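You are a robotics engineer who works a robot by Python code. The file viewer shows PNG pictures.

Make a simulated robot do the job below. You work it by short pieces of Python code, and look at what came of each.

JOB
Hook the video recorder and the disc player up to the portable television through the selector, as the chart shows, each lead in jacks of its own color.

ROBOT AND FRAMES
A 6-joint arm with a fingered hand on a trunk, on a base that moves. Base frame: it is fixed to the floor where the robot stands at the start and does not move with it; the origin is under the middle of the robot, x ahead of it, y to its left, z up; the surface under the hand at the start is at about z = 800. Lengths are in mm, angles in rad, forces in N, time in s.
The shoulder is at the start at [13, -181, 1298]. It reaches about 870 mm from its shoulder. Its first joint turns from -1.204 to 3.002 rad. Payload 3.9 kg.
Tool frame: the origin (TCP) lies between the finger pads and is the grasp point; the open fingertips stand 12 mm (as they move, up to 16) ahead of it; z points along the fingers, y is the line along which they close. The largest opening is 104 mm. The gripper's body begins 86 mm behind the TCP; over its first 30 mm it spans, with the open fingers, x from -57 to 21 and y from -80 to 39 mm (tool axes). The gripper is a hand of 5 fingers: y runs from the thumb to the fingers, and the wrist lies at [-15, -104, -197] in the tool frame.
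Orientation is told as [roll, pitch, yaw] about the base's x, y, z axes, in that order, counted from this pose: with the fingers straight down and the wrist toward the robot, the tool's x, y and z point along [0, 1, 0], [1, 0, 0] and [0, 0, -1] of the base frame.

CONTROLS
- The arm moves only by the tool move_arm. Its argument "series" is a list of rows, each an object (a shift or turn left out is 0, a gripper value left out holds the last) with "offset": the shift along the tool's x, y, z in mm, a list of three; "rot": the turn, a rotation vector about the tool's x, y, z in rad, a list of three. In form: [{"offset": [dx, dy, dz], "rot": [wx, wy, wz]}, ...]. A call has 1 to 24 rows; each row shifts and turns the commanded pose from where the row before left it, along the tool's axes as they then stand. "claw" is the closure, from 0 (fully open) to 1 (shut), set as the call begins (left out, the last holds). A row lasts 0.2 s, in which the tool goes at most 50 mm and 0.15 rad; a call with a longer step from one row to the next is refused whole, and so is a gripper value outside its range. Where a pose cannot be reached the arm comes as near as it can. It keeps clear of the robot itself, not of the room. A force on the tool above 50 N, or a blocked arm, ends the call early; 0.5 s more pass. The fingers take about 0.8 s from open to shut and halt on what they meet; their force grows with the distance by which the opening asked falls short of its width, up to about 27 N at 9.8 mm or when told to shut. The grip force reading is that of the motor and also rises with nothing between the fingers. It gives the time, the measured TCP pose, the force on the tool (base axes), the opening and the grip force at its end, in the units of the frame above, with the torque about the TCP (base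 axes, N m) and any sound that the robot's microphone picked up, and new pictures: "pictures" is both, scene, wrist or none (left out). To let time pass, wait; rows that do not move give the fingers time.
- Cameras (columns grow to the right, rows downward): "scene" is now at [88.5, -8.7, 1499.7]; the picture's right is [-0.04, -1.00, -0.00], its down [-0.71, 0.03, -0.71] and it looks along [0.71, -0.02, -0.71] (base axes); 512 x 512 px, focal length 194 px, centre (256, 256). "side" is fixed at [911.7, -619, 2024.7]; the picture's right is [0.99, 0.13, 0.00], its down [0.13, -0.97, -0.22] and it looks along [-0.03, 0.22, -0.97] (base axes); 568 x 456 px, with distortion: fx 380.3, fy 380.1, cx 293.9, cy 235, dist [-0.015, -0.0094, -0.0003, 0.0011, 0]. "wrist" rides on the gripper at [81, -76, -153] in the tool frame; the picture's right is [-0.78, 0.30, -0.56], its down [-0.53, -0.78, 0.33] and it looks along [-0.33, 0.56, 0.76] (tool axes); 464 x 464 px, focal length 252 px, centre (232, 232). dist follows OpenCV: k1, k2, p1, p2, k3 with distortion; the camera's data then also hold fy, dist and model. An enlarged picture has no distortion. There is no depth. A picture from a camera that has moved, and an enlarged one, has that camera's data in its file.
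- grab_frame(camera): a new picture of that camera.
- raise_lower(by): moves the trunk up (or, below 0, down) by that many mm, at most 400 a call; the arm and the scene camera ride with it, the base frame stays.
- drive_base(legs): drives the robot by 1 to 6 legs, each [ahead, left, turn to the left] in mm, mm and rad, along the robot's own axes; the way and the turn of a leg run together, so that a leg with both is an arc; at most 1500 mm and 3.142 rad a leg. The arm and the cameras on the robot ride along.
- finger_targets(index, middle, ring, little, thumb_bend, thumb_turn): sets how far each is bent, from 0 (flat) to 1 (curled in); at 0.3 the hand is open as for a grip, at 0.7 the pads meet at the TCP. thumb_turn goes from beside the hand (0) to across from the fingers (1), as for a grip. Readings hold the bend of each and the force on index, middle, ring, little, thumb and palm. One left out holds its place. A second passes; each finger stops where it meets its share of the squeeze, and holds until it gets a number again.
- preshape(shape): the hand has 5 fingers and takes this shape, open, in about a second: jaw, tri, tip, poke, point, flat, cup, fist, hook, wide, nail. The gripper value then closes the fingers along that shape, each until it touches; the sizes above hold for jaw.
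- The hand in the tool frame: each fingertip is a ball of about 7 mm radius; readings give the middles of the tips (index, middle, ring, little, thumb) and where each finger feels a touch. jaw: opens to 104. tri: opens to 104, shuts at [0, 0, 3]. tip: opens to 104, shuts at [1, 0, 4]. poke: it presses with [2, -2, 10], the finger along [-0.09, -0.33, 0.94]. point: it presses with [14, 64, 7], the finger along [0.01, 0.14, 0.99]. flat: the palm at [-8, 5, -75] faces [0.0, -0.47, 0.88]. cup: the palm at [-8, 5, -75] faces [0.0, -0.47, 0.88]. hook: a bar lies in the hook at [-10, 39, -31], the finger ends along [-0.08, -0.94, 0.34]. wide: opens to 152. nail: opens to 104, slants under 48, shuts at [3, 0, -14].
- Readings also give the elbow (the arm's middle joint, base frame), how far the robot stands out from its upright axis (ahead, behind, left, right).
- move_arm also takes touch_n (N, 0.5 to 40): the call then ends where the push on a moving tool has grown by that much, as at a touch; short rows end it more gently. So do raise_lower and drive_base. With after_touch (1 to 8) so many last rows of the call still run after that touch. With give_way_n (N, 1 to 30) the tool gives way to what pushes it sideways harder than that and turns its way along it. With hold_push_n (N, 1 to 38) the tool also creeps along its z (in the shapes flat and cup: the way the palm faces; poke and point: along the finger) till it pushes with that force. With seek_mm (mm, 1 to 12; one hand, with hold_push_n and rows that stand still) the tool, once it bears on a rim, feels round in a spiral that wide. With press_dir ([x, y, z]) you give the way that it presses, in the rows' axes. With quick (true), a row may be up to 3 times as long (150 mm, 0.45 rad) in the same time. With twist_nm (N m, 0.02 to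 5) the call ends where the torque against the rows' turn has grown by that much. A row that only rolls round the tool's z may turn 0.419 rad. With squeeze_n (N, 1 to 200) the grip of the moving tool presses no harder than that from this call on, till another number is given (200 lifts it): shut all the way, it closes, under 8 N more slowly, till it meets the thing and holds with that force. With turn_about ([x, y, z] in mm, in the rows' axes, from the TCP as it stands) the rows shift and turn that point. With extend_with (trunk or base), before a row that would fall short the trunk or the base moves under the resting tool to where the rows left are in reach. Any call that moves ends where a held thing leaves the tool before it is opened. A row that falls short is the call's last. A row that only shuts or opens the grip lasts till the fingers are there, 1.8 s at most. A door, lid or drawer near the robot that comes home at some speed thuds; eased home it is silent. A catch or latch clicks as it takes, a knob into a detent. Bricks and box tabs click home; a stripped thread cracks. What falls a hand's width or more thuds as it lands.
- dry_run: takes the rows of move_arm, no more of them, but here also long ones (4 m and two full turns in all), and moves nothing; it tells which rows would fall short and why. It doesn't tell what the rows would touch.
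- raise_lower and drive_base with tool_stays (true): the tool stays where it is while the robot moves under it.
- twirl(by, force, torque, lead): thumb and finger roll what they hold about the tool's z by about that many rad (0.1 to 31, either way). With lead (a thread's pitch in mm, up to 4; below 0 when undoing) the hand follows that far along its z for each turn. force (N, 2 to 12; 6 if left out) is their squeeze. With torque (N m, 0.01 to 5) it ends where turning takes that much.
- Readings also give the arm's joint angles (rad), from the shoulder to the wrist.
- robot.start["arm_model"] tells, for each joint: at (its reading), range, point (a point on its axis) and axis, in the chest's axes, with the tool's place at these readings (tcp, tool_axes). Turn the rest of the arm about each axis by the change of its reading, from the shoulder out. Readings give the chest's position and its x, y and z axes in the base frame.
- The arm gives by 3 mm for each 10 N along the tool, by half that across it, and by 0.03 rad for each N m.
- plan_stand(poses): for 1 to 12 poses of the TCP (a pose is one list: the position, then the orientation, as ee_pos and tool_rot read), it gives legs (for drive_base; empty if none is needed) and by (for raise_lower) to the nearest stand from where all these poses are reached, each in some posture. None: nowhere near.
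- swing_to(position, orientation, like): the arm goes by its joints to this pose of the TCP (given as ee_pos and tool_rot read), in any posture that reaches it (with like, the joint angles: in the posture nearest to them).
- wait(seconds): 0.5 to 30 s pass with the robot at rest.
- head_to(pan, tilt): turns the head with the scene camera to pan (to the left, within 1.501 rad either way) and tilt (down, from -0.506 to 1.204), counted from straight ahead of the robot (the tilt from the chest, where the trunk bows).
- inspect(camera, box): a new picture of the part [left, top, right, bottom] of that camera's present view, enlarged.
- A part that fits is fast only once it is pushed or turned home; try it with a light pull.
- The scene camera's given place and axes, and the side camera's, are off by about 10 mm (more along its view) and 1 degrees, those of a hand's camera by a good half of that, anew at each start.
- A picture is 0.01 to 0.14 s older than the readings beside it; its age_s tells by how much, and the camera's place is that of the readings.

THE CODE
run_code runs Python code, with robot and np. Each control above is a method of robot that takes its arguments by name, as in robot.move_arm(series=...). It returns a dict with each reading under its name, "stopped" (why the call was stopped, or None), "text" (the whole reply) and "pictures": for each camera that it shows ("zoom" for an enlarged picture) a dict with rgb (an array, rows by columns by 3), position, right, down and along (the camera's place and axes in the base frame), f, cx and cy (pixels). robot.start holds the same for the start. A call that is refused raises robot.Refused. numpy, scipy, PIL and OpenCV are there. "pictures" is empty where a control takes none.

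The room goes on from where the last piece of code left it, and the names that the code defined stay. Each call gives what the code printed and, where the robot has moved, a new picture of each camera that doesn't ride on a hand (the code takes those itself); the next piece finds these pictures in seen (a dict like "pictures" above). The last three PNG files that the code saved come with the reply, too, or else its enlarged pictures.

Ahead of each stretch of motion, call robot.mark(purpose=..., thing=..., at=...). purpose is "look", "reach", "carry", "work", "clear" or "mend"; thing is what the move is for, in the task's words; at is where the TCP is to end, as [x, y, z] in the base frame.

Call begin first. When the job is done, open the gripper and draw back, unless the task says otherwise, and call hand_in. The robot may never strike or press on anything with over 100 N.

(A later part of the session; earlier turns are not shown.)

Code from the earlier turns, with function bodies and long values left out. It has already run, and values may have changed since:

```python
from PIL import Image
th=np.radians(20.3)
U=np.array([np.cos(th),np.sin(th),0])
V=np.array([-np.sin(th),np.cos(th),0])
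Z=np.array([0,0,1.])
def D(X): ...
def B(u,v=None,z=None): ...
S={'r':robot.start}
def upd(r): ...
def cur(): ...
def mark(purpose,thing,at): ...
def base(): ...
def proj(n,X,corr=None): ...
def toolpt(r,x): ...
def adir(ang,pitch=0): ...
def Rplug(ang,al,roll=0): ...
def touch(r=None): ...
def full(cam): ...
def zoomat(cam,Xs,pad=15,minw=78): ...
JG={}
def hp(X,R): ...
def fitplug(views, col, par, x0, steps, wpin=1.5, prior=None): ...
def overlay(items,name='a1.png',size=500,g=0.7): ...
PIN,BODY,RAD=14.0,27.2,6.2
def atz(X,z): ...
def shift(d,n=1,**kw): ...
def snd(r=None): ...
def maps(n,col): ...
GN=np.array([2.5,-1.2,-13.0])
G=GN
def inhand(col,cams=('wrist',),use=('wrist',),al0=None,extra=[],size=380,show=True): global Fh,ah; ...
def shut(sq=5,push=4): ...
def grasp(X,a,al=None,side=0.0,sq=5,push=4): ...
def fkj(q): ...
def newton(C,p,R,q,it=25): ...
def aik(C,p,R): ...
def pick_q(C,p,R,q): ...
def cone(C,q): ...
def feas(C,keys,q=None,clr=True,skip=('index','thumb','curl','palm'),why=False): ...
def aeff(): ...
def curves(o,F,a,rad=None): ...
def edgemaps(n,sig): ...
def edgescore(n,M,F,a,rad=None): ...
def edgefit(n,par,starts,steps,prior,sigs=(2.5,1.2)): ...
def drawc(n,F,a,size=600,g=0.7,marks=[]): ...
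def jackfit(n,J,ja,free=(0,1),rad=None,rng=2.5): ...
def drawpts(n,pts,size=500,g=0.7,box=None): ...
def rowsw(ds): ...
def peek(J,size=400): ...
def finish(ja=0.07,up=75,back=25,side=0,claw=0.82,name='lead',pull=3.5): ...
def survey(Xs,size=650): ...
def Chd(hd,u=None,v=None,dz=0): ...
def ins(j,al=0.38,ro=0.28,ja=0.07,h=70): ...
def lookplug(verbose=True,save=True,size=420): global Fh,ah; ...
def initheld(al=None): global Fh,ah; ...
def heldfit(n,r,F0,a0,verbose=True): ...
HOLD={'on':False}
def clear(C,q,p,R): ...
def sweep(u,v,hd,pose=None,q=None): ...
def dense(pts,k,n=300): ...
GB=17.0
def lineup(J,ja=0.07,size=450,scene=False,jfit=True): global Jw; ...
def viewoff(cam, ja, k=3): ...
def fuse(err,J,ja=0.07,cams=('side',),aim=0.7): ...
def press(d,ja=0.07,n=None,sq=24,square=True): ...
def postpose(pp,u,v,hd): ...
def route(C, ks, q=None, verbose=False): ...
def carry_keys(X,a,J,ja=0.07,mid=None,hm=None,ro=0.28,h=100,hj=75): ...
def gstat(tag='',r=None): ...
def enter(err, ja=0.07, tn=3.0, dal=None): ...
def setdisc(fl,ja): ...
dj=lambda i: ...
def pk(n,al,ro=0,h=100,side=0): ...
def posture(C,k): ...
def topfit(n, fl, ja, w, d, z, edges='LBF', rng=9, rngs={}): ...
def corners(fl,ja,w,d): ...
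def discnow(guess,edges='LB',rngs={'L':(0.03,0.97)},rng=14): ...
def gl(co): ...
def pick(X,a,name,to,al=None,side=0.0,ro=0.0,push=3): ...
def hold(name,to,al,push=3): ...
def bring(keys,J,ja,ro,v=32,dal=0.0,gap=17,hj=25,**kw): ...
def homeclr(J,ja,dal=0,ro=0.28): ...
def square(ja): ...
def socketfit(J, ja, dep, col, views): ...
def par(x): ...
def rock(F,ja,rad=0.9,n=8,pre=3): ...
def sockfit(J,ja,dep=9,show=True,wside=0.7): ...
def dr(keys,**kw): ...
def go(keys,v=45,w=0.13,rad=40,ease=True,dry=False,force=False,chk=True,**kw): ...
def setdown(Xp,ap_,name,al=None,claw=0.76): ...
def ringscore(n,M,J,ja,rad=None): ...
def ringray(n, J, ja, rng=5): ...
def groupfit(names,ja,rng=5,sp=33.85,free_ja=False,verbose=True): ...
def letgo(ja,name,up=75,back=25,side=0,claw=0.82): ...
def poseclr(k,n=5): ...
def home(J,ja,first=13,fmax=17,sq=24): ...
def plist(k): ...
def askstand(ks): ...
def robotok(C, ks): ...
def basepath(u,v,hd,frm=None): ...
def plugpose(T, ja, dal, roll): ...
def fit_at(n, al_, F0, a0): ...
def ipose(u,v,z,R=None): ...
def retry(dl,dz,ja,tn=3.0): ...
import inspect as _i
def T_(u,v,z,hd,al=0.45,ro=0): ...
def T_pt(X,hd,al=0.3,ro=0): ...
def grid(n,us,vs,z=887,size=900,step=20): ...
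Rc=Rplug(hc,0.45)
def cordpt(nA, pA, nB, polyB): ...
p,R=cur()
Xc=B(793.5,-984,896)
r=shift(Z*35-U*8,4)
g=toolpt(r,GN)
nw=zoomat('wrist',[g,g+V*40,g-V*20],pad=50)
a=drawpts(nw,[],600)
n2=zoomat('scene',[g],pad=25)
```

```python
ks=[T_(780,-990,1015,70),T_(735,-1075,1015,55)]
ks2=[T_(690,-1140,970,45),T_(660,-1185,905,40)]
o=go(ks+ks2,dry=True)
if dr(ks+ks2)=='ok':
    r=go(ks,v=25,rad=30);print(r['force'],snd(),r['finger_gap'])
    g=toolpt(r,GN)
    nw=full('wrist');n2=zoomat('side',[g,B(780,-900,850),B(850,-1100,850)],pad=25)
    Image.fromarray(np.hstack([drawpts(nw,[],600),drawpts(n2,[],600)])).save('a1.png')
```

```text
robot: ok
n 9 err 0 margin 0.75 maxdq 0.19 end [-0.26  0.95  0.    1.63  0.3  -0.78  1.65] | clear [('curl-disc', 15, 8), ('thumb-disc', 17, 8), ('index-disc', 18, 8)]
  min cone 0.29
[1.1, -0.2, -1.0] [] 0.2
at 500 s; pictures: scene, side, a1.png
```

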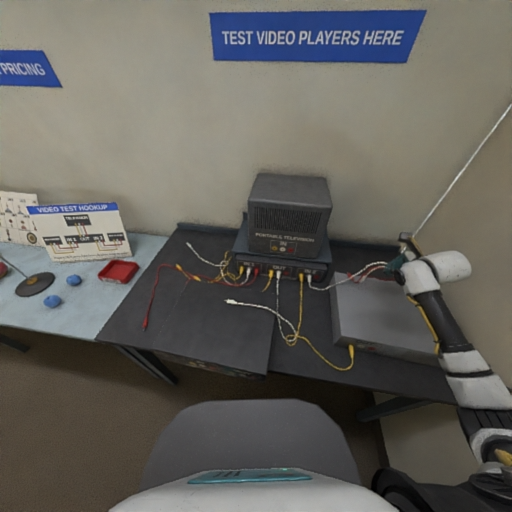

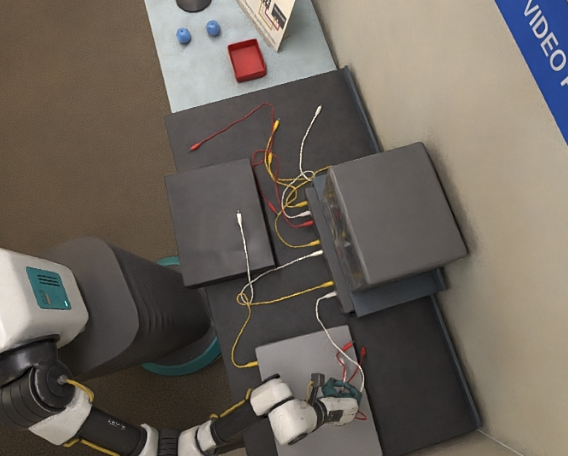

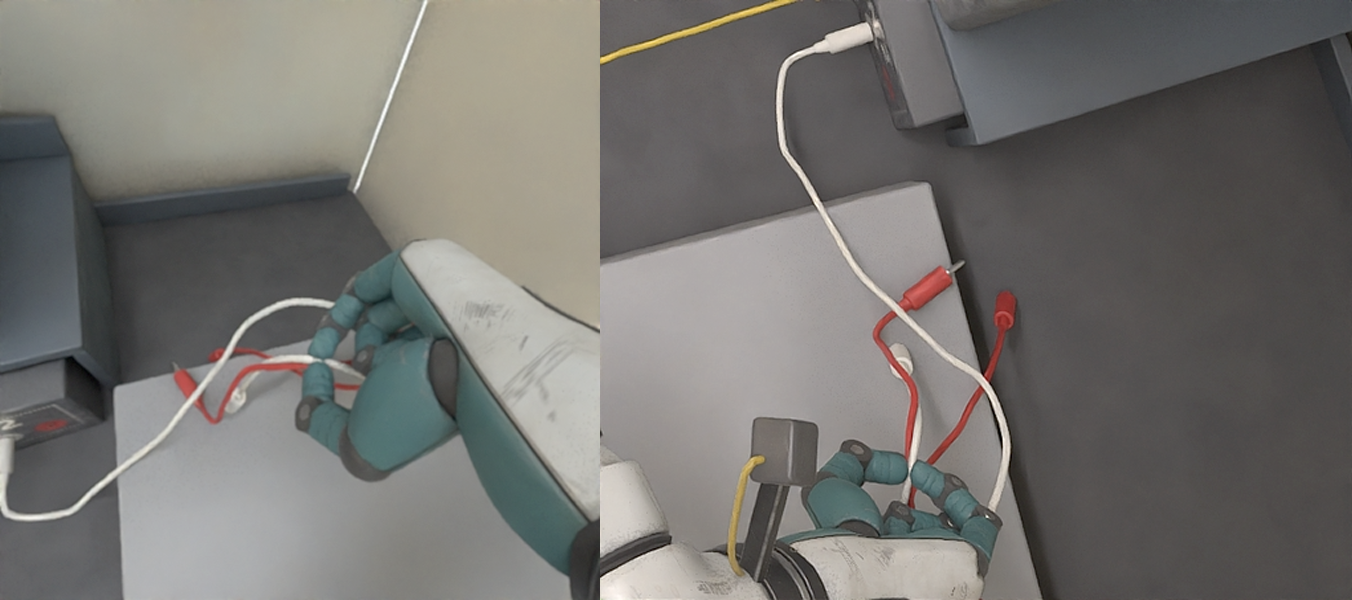

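```python
n3=zoomat('scene',[g,B(780,-950,880),B(800,-1200,880)],pad=10);nw=zoomat('wrist',[g,B(790,-990,890),B(830,-1040,850)],pad=40)
Image.fromarray(np.hstack([drawpts(n3,[],700),drawpts(nw,[],700)])).save('a1.png')
```

```text
at 500 s; pictures: a1.png
```

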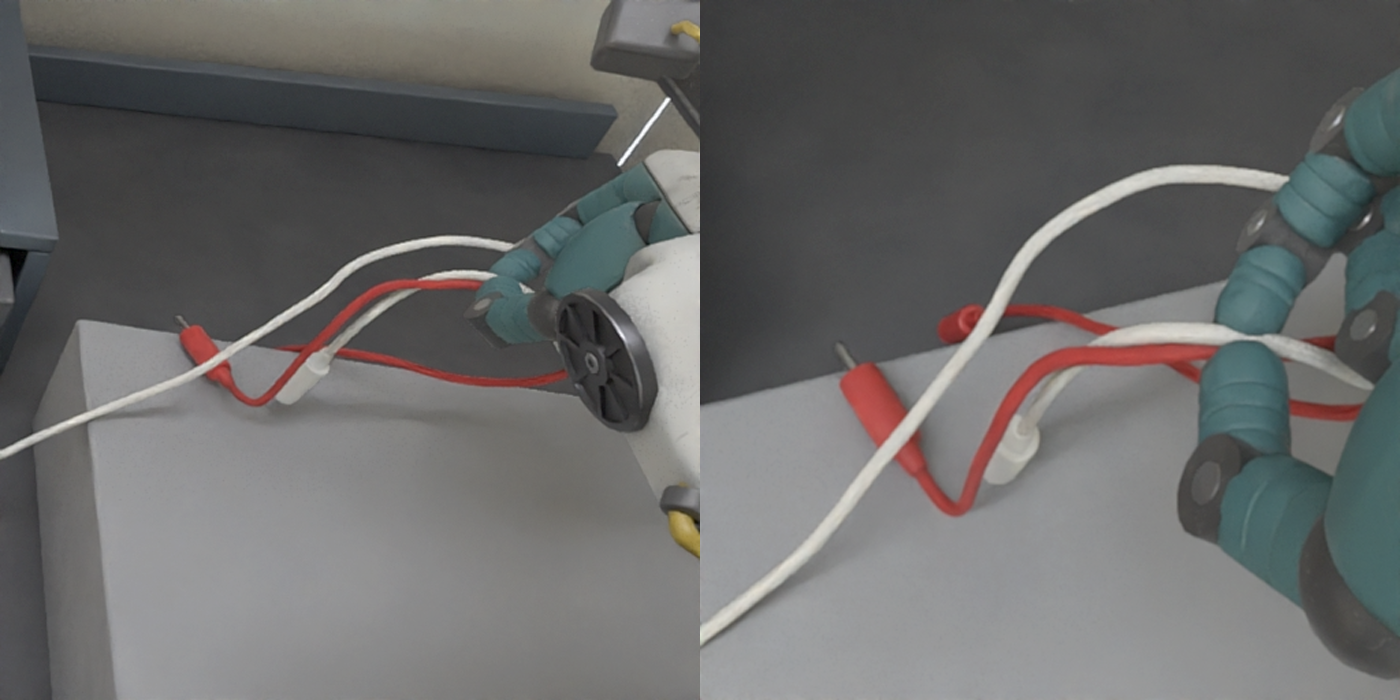

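```python
ks=[T_(680,-1110,1005,45),T_(615,-1140,975,35)]
ks2=[T_(575,-1160,905,35)]
o=go(ks+ks2,dry=True)
if dr(ks+ks2)=='ok':
    r=go(ks,v=22,rad=30);print(r['force'],snd(),r['finger_gap'])
    g=toolpt(r,GN)
    nw=zoomat('wrist',[g,B(800,-980,890),B(800,-1150,880)],pad=30);n2=zoomat('side',[g,B(780,-900,850),B(850,-1100,850)],pad=25)
    Image.fromarray(np.hstack([drawpts(nw,[],600),drawpts(n2,[],600)])).save('a1.png')
```

```text
robot: would fall short: row 3, 4 (row 3: the arm can't take that pose from this posture; short by 15.0 mm and 0.035 rad; no clear posture reaches the last pose from here; it do
 row 2 err 6.2 [  643. -1128.   973.]
 row 3 err 13.3 [  611. -1143.   946.]
 row 4 err 7.9 [  588. -1154.   909.]
 row 5 err 3.4 [  578. -1159.   892.]
n 6 err 13.3 margin 0.28 maxdq 0.52 end [-0.87  1.35  0.    1.88 -0.08 -0.78  2.61] | clear [('curl-disc', 15, 5), ('thumb-disc', 17, 5), ('index-disc', 18, 5)]
  min cone 0.0
at 500 s; pictures: scene, side
```

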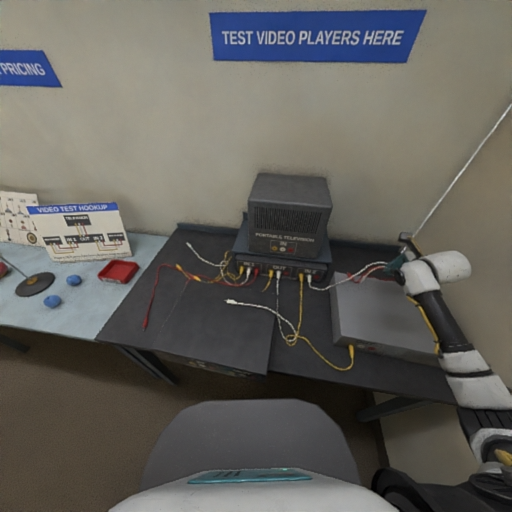

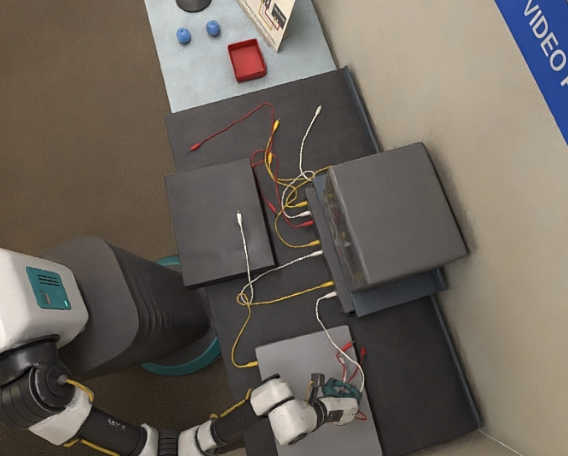

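```python
for hs,al in [((35,15,10),0.45),((30,10,0),0.45),((35,20,20),0.3),((35,20,20),0.2)]:
    ks=[T_(680,-1110,1005,hs[0],(0.45+al)/2),T_(615,-1140,975,hs[1],al)];ks2=[T_(575,-1160,905,hs[2],al)]
    print(hs,al);o=go(ks+ks2,dry=True)
```

```text
(35, 15, 10) 0.45
  robot: ok
n 8 err 0 margin 0.51 maxdq 0.2 end [-0.4   0.8   0.    1.92 -0.04 -1.33  2.21] | clear [('curl-disc', 15, 7), ('thumb-disc', 17, 7), ('index-disc', 18, 7)]
  min cone 0.24
(30, 10, 0) 0.45
  robot: ok
n 9 err 0 margin 0.48 maxdq 0.17 end [-0.28  0.68  0.    1.89 -0.12 -1.49  2.21] | clear [('curl-disc', 15, 8), ('thumb-disc', 17, 8), ('index-disc', 18, 8)]
  min cone 0.29
(35, 20, 20) 0.3
  robot: ok
n 8 err 0 margin 0.52 maxdq 0.15 end [-0.41  0.89  0.    1.93  0.09 -1.32  2.01] | clear [('thumb-disc', 18, 7), ('index-disc', 18, 7), ('curl-disc', 19, 7)]
  min cone 0.24
(35, 20, 20) 0.2
  robot: ok
n 8 err 0 margin 0.41 maxdq 0.12 end [-0.31  0.83  0.    1.91  0.11 -1.44  1.86] | clear [('thumb-disc', 18, 7), ('index-disc', 19, 7), ('curl-disc', 21, 7)]
  min cone 0.29
at 500 s; pictures: scene, side
```

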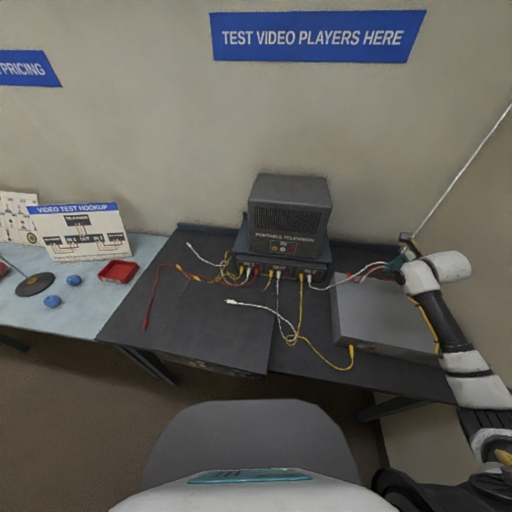

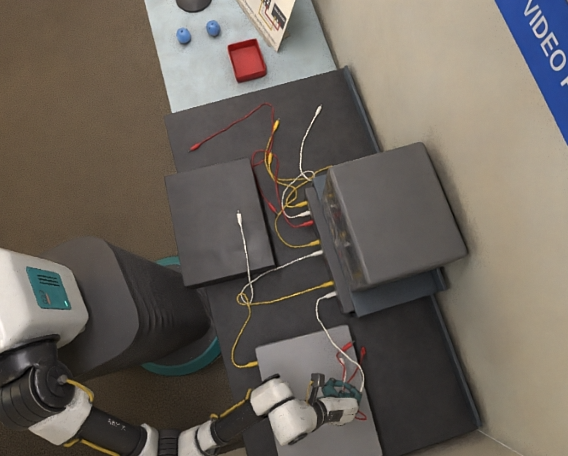

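```python
ks=[T_(680,-1110,1005,35,0.38),T_(615,-1140,975,20,0.3)];ks2=[T_(575,-1160,905,20,0.3)]
r=go(ks,v=22,rad=30);print(r['force'],snd(),r['finger_gap'])
g=toolpt(r,GN)
nw=zoomat('wrist',[g,B(800,-980,890),B(800,-1150,880)],pad=30);n2=zoomat('side',[g,B(780,-900,850),B(850,-1100,850)],pad=25)
Image.fromarray(np.hstack([drawpts(nw,[],600),drawpts(n2,[],600)])).save('a1.png')
```

```text
[0.5, 0.4, 0.1] [] 0.2
at 503 s; pictures: scene, side, a1.png
```

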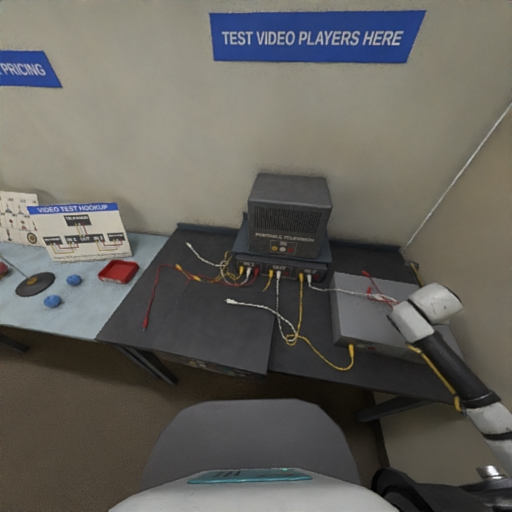

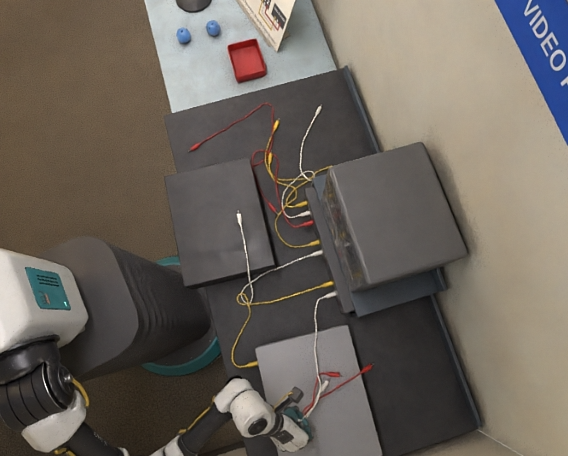

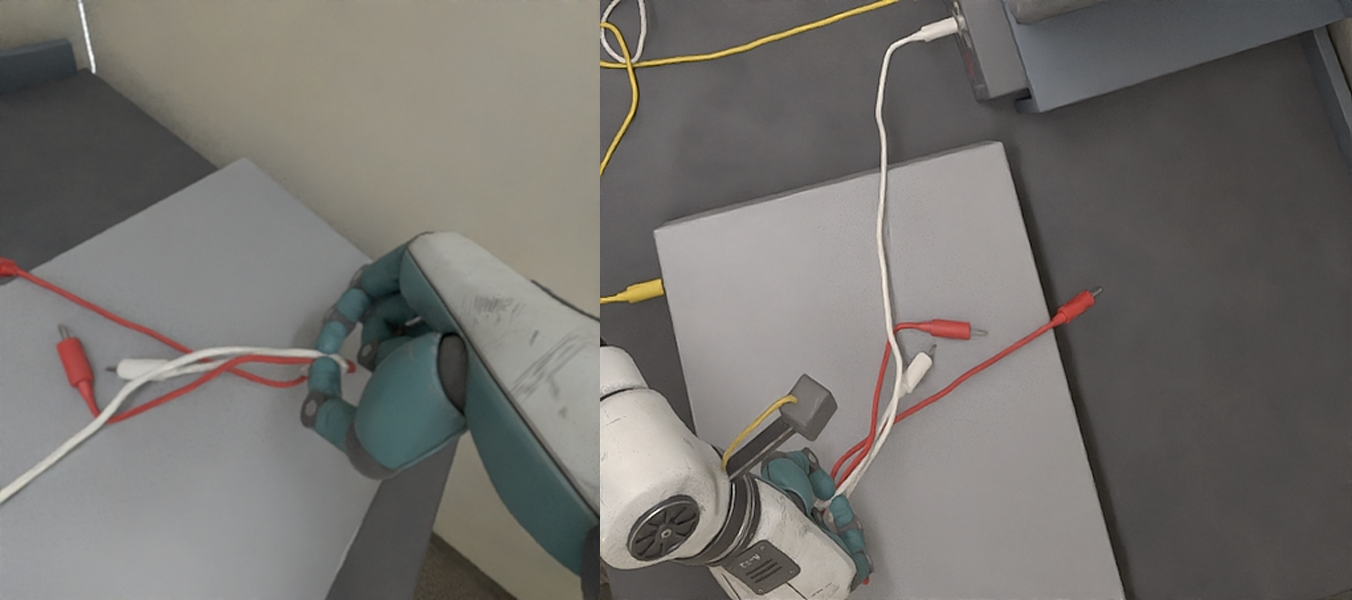

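```python
ks2=[T_(570,-1138,950,15,0.3),T_(542,-1138,904,12,0.3)]
o=go(ks2,dry=True)
if dr(ks2)=='ok':
    r=go(ks2,v=20,rad=20);print(r['force'],snd(),r['finger_gap'])
    mark('clear','red and white leads',B(560,-1130,1000))
    r=upd(robot.move_arm(series=[{}]*2,claw=0.5))
    p,R=cur();r=go([(p+Z*50,R),T_(570,-1110,1000,12,0.4)],v=30,rad=20);print(r['force'],snd())
    g=toolpt(r,GN)
    nw=zoomat('wrist',[g,B(800,-980,890),B(800,-1150,880)],pad=30);n2=zoomat('side',[B(520,-1200,890),B(780,-900,850),B(850,-1100,850)],pad=5)
    Image.fromarray(np.hstack([drawpts(nw,[],600),drawpts(n2,[],600)])).save('a1.png')
```

```text
robot: ok
n 4 err 0 margin 0.45 maxdq 0.11 end [-0.4   0.76  0.    2.02 -0.02 -1.5   2.06] | clear [('thumb-disc', 17, 3), ('index-disc', 17, 3), ('curl-disc', 18, 3)]
  min cone 0.22
[1.0, 0.9, 0.3] [] 0.2
n 5 err 0 margin 0.29 maxdq 0.16 end [-0.32  0.92  0.    2.22  0.11 -1.69  2.16] | clear []
cone 0.08667801518684987
Traceback (most recent call last):
  File "code275", line 7, in <module>
    p,R=cur();r=go([(p+Z*50,R),T_(570,-1110,1000,12,0.4)],v=30,rad=20);print(r['force'],snd())
                ~~^^^^^^^^^^^^^^^^^^^^^^^^^^^^^^^^^^^^^^^^^^^^^^^^^^^^
  File "code197", line 7, in go
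    r=_go0(keys,v,w,rad,ease,dry,force,chk,**kw)
  File "code80", line 10, in go
    check(poses);print('cone',cn);raise Exception('path refused by my check')
                                  ^^^^^^^^^^^^^^^^^^^^^^^^^^^^^^^^^^^^^^^^^^^
Exception: path refused by my check
at 506 s; pictures: scene, side
```

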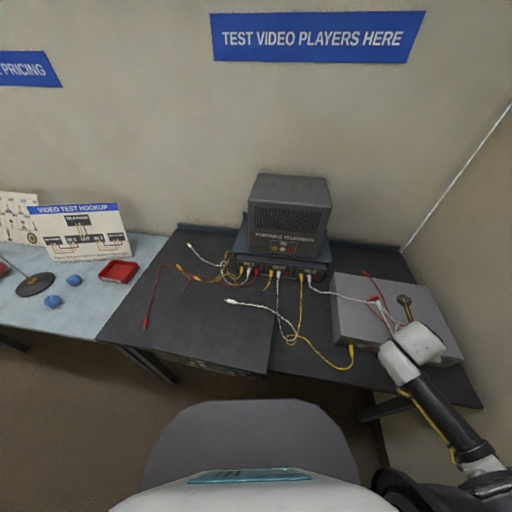

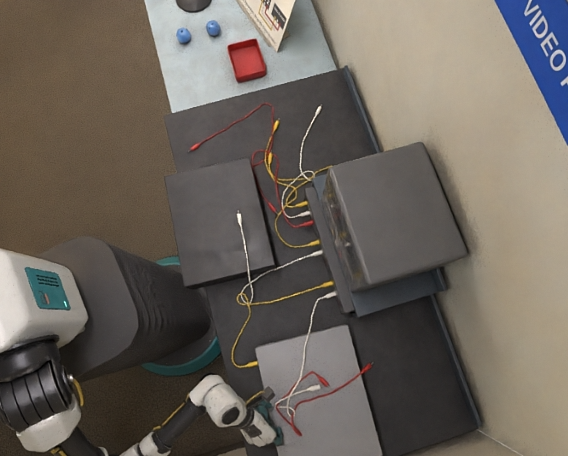

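```python
n2=zoomat('side',[B(520,-1200,890),B(700,-1000,890),B(850,-1100,850)],pad=5)
k_=grid(n2,(520,840),(-1200,-1000),z=891)
gstat();print(S['r']['force'])
```

```text
t 505.8 gap 52.1 ff 0.1 0.0 mot 0.1 tips [  0.7  32.8 -11.9] [  0.7 -33.1 -11.5] [] 0.57 0.38
[0.6, -1.0, 1.0]
at 506 s; pictures: a1.png
```

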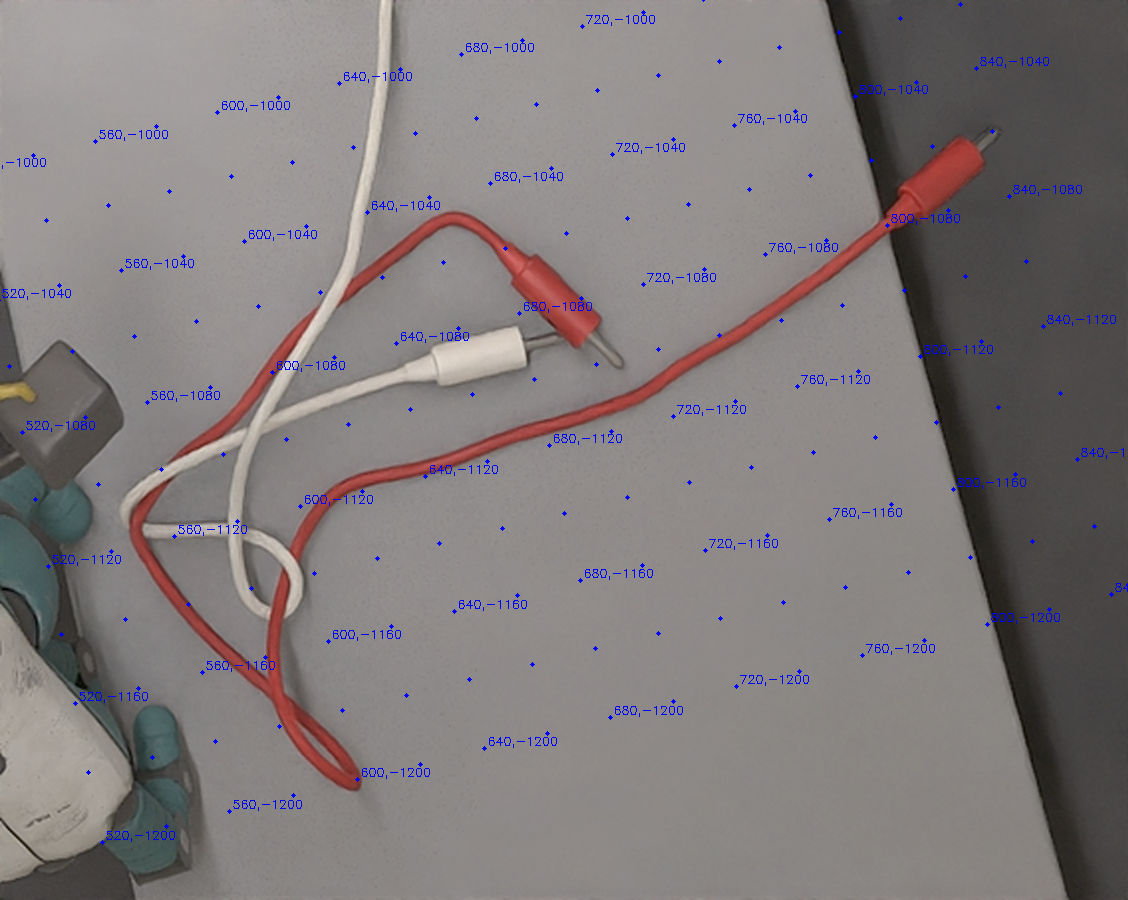

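```python
X1=B(822,-1068,880)
n2=zoomat('side',[X1],pad=12);n3=zoomat('scene',[X1],pad=10)
Image.fromarray(np.hstack([drawpts(n2,proj(n2,[X1]),600),drawpts(n3,proj(n3,[X1]),600)])).save('a1.png')
```

```text
at 506 s; pictures: a1.png
```

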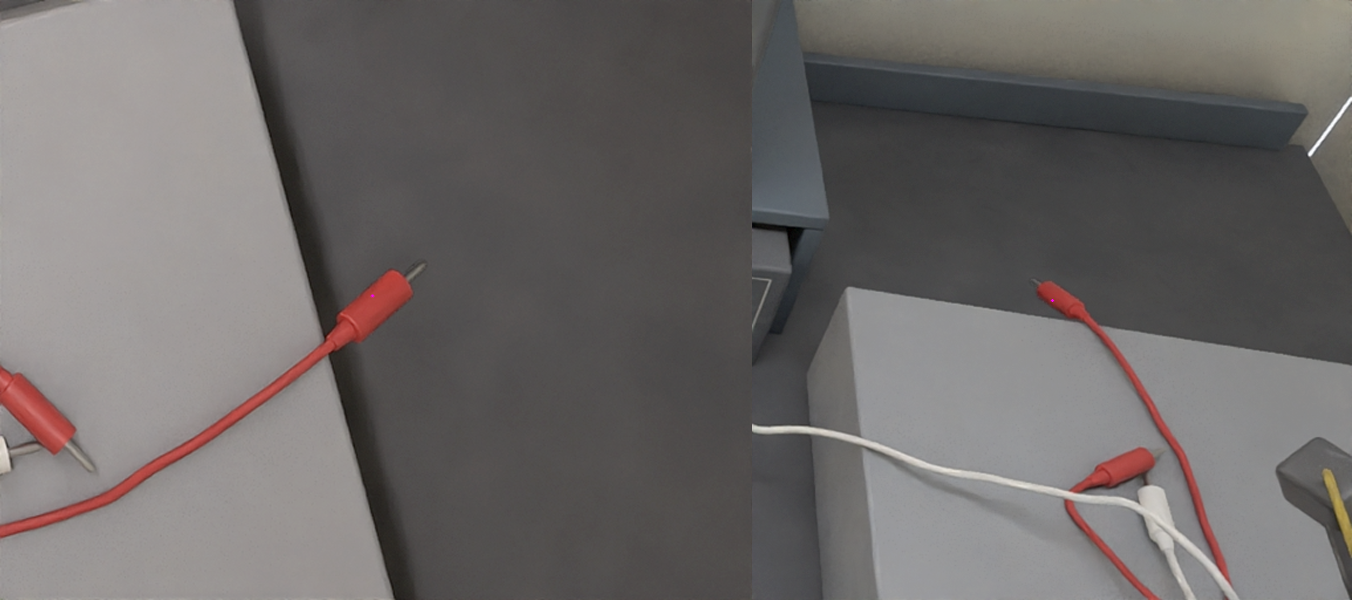

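```python
def air(views,col,X,a,pit):
    F0=X+GB*(adir(a)*np.cos(pit)+Z*np.sin(pit))
    def par(x):
        a_=a+x[3]/50;p_=pit+x[4]/50;return F0+x[0]*U+x[1]*V+x[2]*Z,adir(a_)*np.cos(p_)+Z*np.sin(p_)
    x,s=fitplug(views,col,par,[0,0,0,0,0],[3,3,3,5,6]);F,ax=par(x);return F-GB*ax,a+x[3]/50,pit+x[4]/50,s,F,ax
Xr,ar,pr,s,F_,ax_=air([n2,n3],'red' if 'red' in _i.getsource(maps) else 'r',B(820,-1070,883),np.radians(28),-0.3)
print(D(Xr).round(1),np.degrees([ar,pr]).round(1),s,BODY)
overlay([(n2,[(F_,ax_)],[]),(n3,[(F_,ax_)],[])],size=600)
```

```text
[  817.6 -1072.6   884.5] [ 22.3 -21.5] 832.0620372781211 27.2
at 506 s; pictures: a1.png
```

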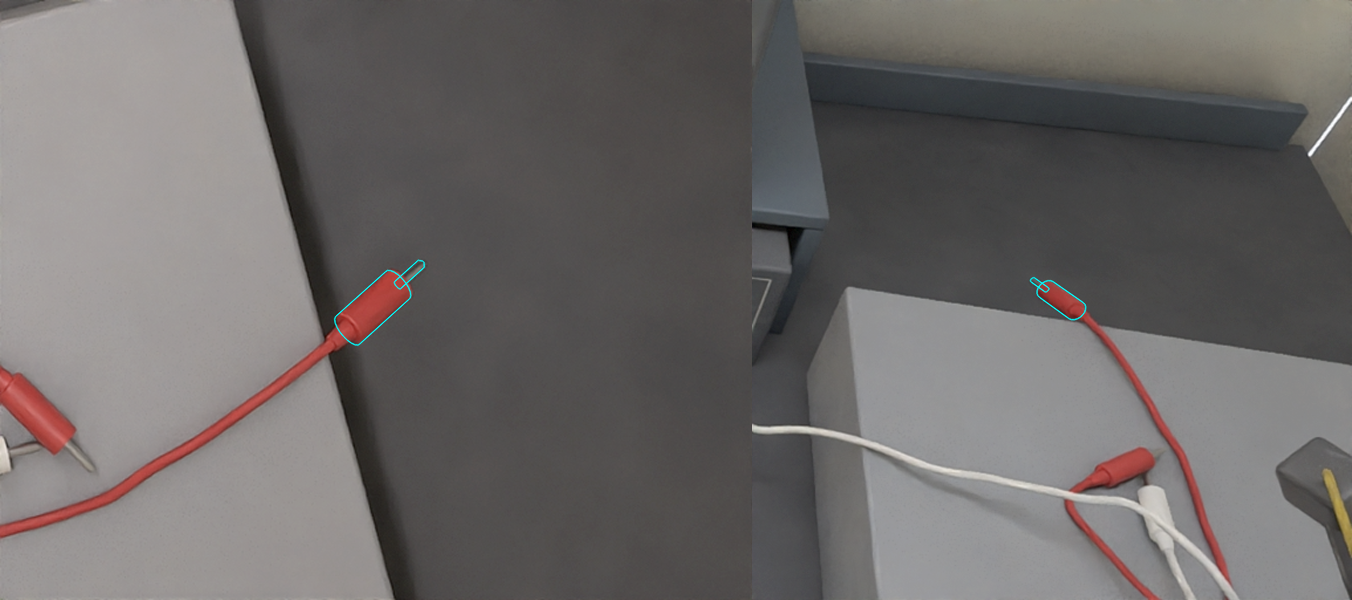

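```python
p,R=cur();Rr=Rplug(np.radians(18),0.03)
ks=[T_(548,-1138,950,10,0.22),T_(680,-1105,975,14,0.12),hp(Xr+Z*65,Rr),hp(Xr+Z*36,Rr)]
o=go(ks,dry=True)
```

```text
robot: ok
n 9 err 0 margin -0.04 maxdq 0.46 end [ 1.02  0.25  0.    0.31 -0.52 -1.17  1.48] | clear []
  min cone 0.11
at 506 s; pictures: scene, side
```

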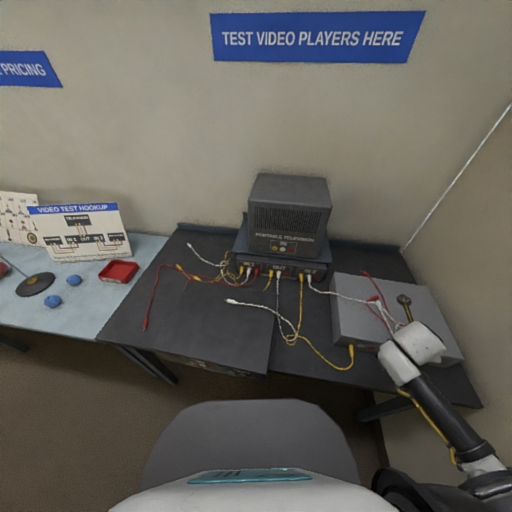

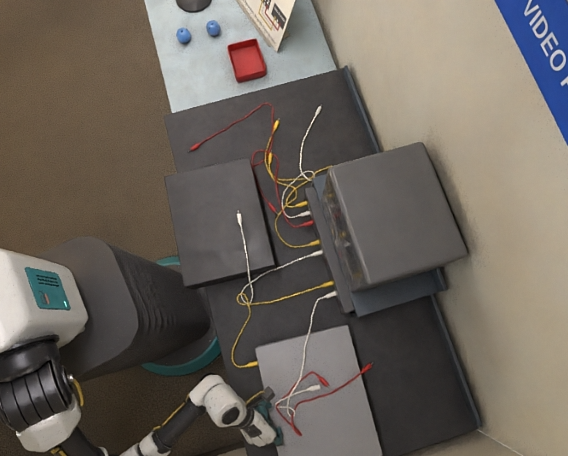

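```python
for dz in (-40,-55,-70):
    C=Chd(base()[1]-th,dz=dz)
    print(dz,feas(C,[hp(Xr+Z*36,Rr),hp(Xr,Rr)],why=True),feas(C,ins('i2R',0.38,0.15),why=True,clr=False),feas(C,ins('i2R',0.45,0.15),why=True,clr=False),feas(C,ins('i2R',0.30,0.15),why=True,clr=False))
ks=[T_(552,-1138,945,8,0.22),T_(680,-1105,985,14,0.12),hp(Xr+Z*(36+55),Rr)]
o=go(ks,dry=True)
```

```text
-40 (-0.01, 'lim') (0.31, 'lim') (0.3, 'lim') (0.32, 'lim')
-55 (0.1, 'lim') (0.31, 'lim') (0.3, 'lim') (0.31, 'lim')
-70 (0.17, 'lim') (0.31, 'lim') (0.3, 'lim') (0.28, 'lim')
  robot: ok
n 8 err 0 margin 0.2 maxdq 0.35 end [ 0.96  0.27  0.    0.6  -0.47 -1.38  1.35] | clear []
  min cone 0.24
at 506 s; pictures: scene, side
```

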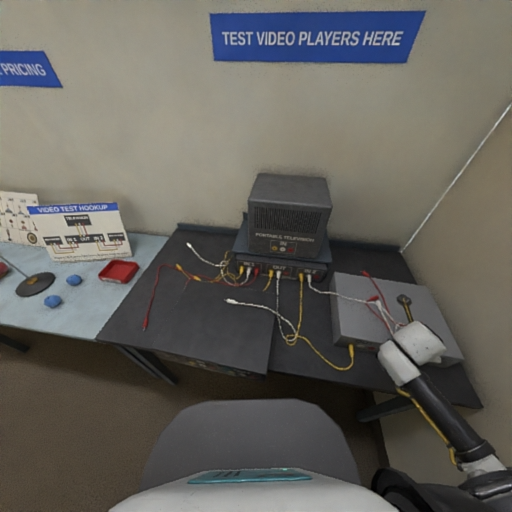

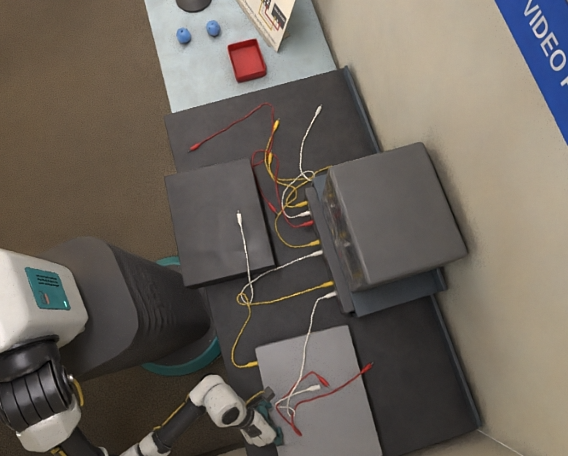

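```python
mark('reach','red lead',hp(Xr,Rr)[0])
ks=[T_(552,-1138,945,8,0.22),T_(680,-1105,990,14,0.12),hp(Xr+Z*(36+62),Rr)]
r=go(ks[:1],v=30,force=True,ease=False) if False else None
r=go(ks,v=42,rad=25);print(r['force'],snd())
r=upd(robot.move_arm(series=[{}],claw=0.79)) if False else r
r=upd(robot.raise_lower(by=-62));print(D(toolpt(r,GN)).round(1))
nw=zoomat('wrist',[Xr,Xr+adir(ar)*25,Xr-adir(ar)*20],pad=32);n2b=zoomat('side',[Xr],pad=12)
Xr2,ar2,pr2,s,F_,ax_=air([nw,n2],'r',Xr,ar,pr);print(D(Xr2).round(1),np.degrees([ar2,pr2]).round(1),s)
overlay([(nw,[(F_,ax_)],[]),(n2,[(F_,ax_)],[]),(n2b,[(F_,ax_)],[])],size=480)
```

```text
[0.4, -0.5, 0.1] []
[  819.1 -1074.3   921.7]
[  818.9 -1072.7   880.9] [ 23.5 -14.4] 848.0976792728125
at 510 s; pictures: scene, side, a1.png
```

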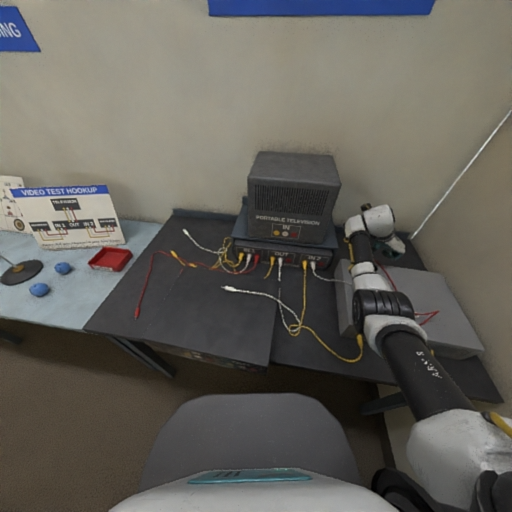

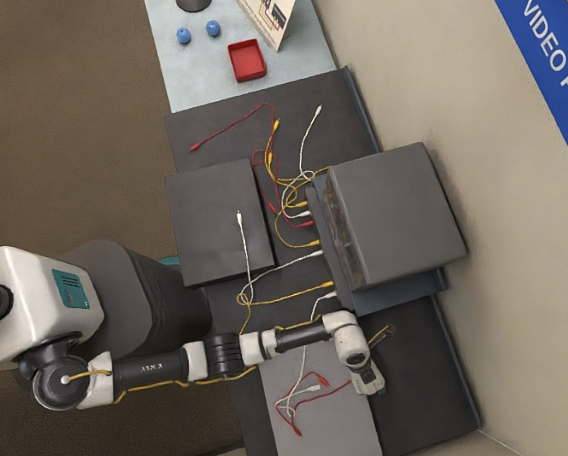

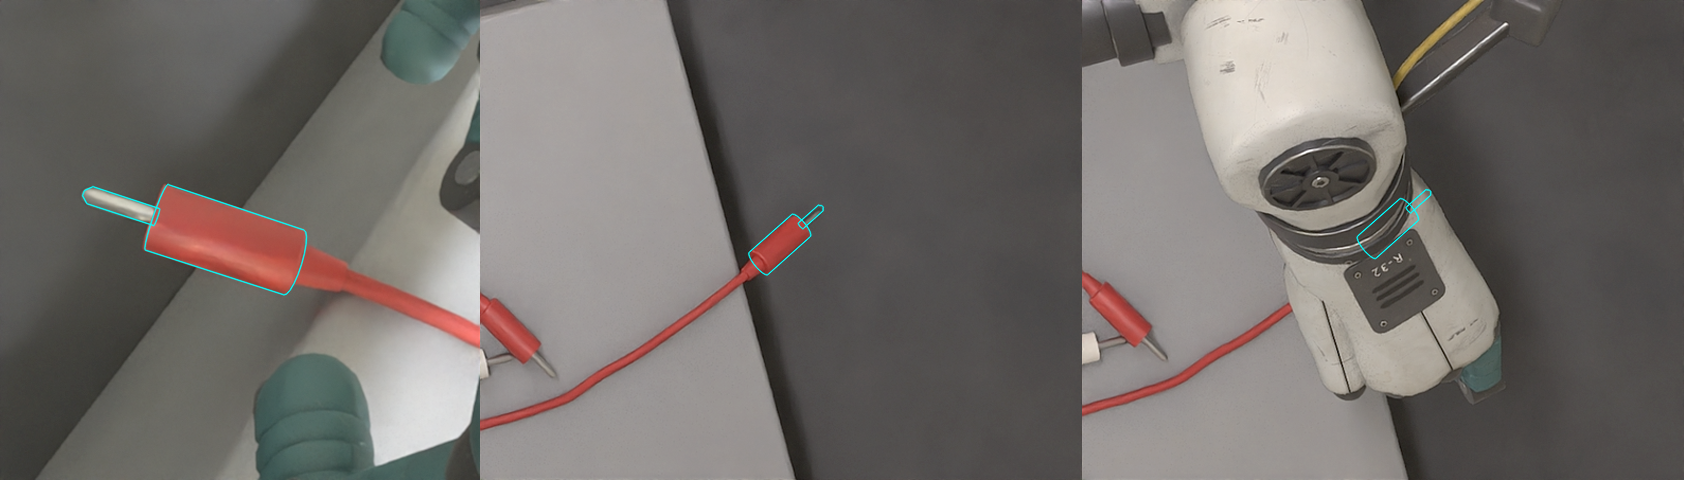

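```python
Xr=atz(Xr2,882.0);ar=np.radians(20);Rr=Rplug(ar,0.10);Xg=Xr+adir(ar)*1.0+Z*2.0
print(G,GN)
r=go([hp(Xg+Z*16,Rr),hp(Xg,Rr)],v=11,rad=5,claw=0.79,force=True);print(r['force'],touch(),D(toolpt(r,GN)).round(1),r['finger_gap'])
nw=zoomat('wrist',[Xr,Xr+adir(ar)*25,Xr-adir(ar)*20],pad=32)
Xr3,ar3,pr3,s,F_,ax_=air([nw,n2],'r',Xr,ar2,-0.33);print(D(Xr3).round(1),np.degrees([ar3,pr3]).round(1),s)
p,R=cur();print('plug middle in tool rel GN',(R.T@(Xr3-p)-GN).round(1))
n3b=zoomat('scene',[Xr],pad=8)
overlay([(nw,[(F_,ax_)],[]),(n3b,[(F_,ax_)],[])],size=560)
```

```text
[  2.5  -1.2 -13. ] [  2.5  -1.2 -13. ]
[4.8, 2.2, 2.9] ['touch: [-, -, -, -, [-5.1, -41.2, -19.4]]'] [  822.3 -1071.3   883.9] 19.9
[  819.3 -1072.6   882.2] [24.9 -7.6] 761.9245373114081
plug middle in tool rel GN [-3.4  0.3  1.4]
at 512 s; pictures: scene, side, a1.png
```

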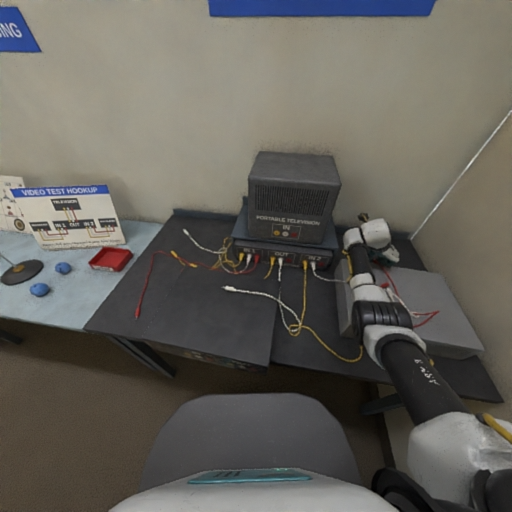

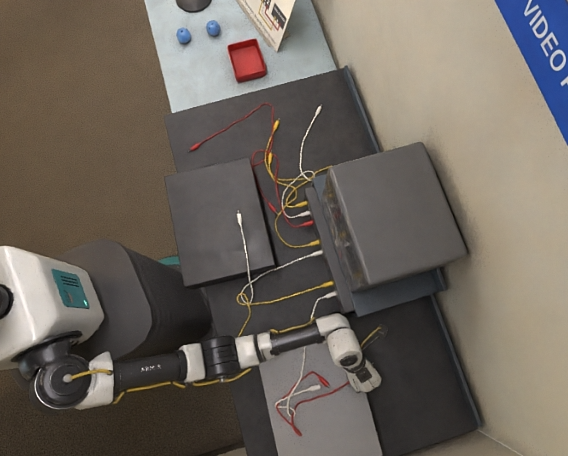

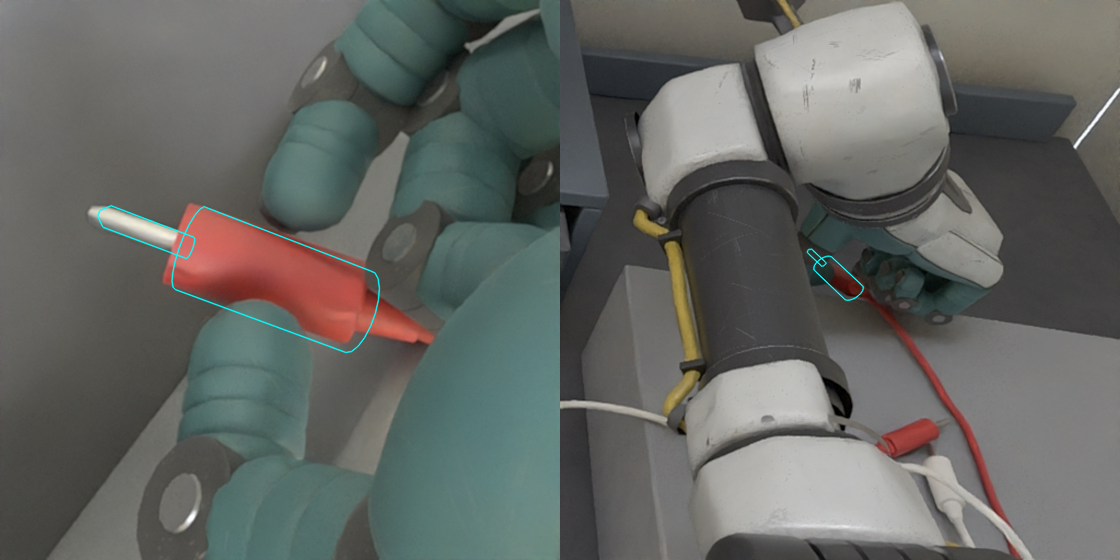

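```python
r=upd(robot.move_arm(series=[{}]*3,claw=1.0,squeeze_n=7));gstat();print(r['force'])
if min(r['finger forces'][0],r['finger forces'][4])>2:
    initheld(0.43);mark('carry','red lead',plugpose(JG['i2R'],0.07,0,0.15)[0])
    r=shift(Z*15,3,squeeze_n=22,claw=1.0);gstat('lifted');lookplug(size=600);HOLD['on']=True
else:
    nw=zoomat('wrist',[Xr],pad=50);Image.fromarray(drawpts(nw,[],600)).save('a1.png')
```

```text
t 513.3 gap 6.5 ff 6.1 10.0 mot 7.1 tips [  4.3   8.9 -13.7] [  4.7 -13.3 -14.7] ['touch: [[2.7, 4.3, -12.7], -, -, -, [4.9, -8.2, -11.9]]'] 0.75 0.5
[4.6, 3.3, 0.7]
lifted t 514.6 gap 4.9 ff 9.4 9.0 mot 9.9 tips [  5.    8.9 -13.1] [  3.8 -13.  -14.8] ['touch: [[3.9, 3.9, -11.2], -, -, -, [5.8, -8.5, -10.0]]'] 0.75 0.5
held [22.6]: ahead 15.2 off [-1.5 -1.2  2.9] al 25.5 yaw -6.0
at 515 s; pictures: scene, side, a1.png
```

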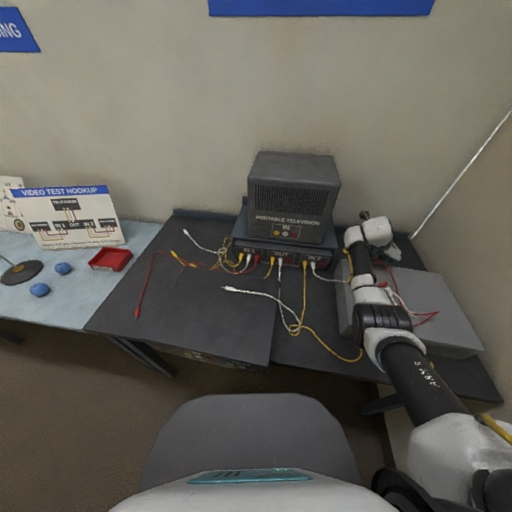

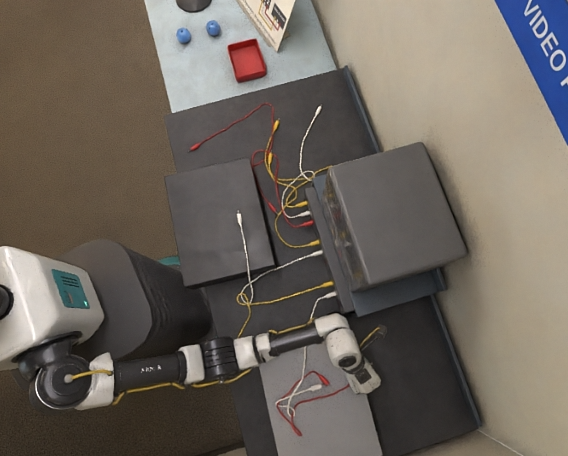

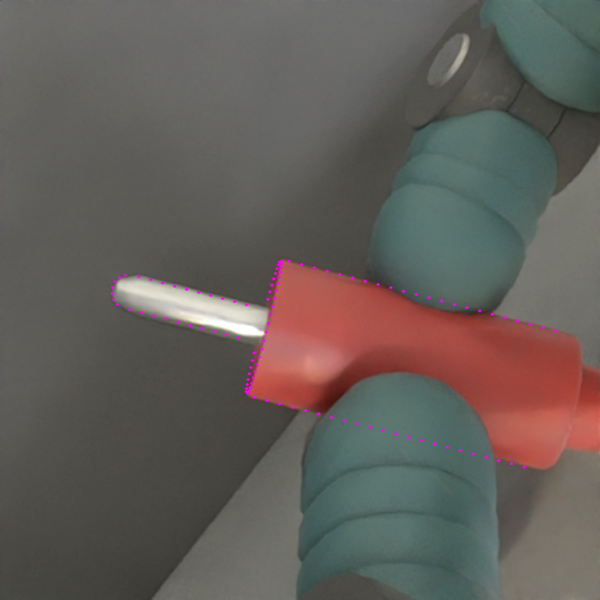

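```python
J=JG['i2R'];ja=0.07;RO=0.15
print(homeclr(J,ja,0,RO),homeclr(J,ja,0,0.08),homeclr(J,ja,0,0.22))
kA=plugpose(B(805,-1030,945),0.15,-0.15,0.05);kB=plugpose(J-adir(ja)*20+Z*95+V*5,ja,0,RO);kC=plugpose(J-adir(ja)*20+Z*45,ja,0,RO)
keys=[kA,kB,kC]
o=go(keys+[plugpose(J-adir(ja)*17,ja,0,RO)],dry=True)
```

```text
(np.float64(0.33), [('thumb-sel', 1), ('cam-tv', 7), ('index-sel', 8)]) (np.float64(0.32), [('thumb-sel', 1), ('cam-tv', 6), ('index-sel', 8)]) (np.float64(0.35), [('thumb-sel', 1), ('index-sel', 8), ('cam-tv', 9)])
  robot: ok
n 10 err 0 margin 0.28 maxdq 0.14 end [ 0.55 -0.09  0.    1.17 -0.69 -1.49  2.05] | clear [('palm-disc', 13, 9), ('index-disc', 14, 8), ('plug-sel', 15, 9), ('plug-disc', 19, 0), ('thumb-disc', 20, 0)]
  min cone 0.34
at 515 s; pictures: scene, side
```

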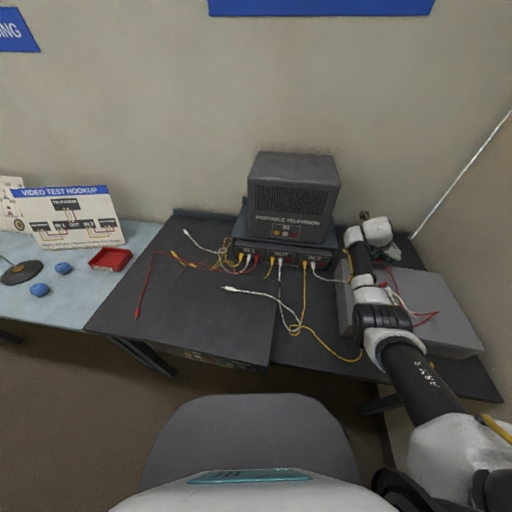

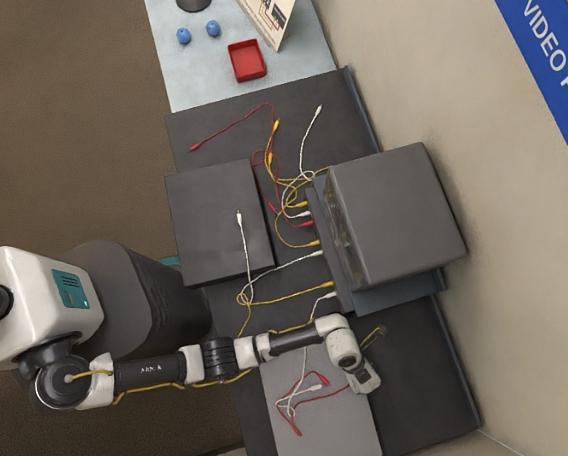

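```python
err=bring(keys,J,ja,RO,v=30)
if err is not None: e2=fuse(err,J,ja)
```

```text
carried [9.3, 0.1, 0.0, 0.0, 8.7, 0.0] [-0.8, 0.3, 0.1] []
held [20.4]: ahead 13.6 off [-1.5 -2.3  3. ] al 24.6 yaw -2.9
held [20.4]: ahead 13.3 off [-1.9 -3.7  2.9] al 26.1 yaw -7.3
jack by wrist [-0.9  1.9  0. ] tip rel [-17.    0.8  -2.7] axis [ 1.    0.08 -0.  ] [10.0, 0.1, 0.0, 0.1, 9.4, 0.0] ['touch: [[2.4, 4.2, -8.8], -, -, -, [4.5, -6.9, -13.2]]']
side normal [-1. -0.] shifts [2.5 2.3 2.3] along 0.1 score 17.1
fused [-17.    0.5  -3.6]
at 520 s; pictures: scene, side, a1.png
```

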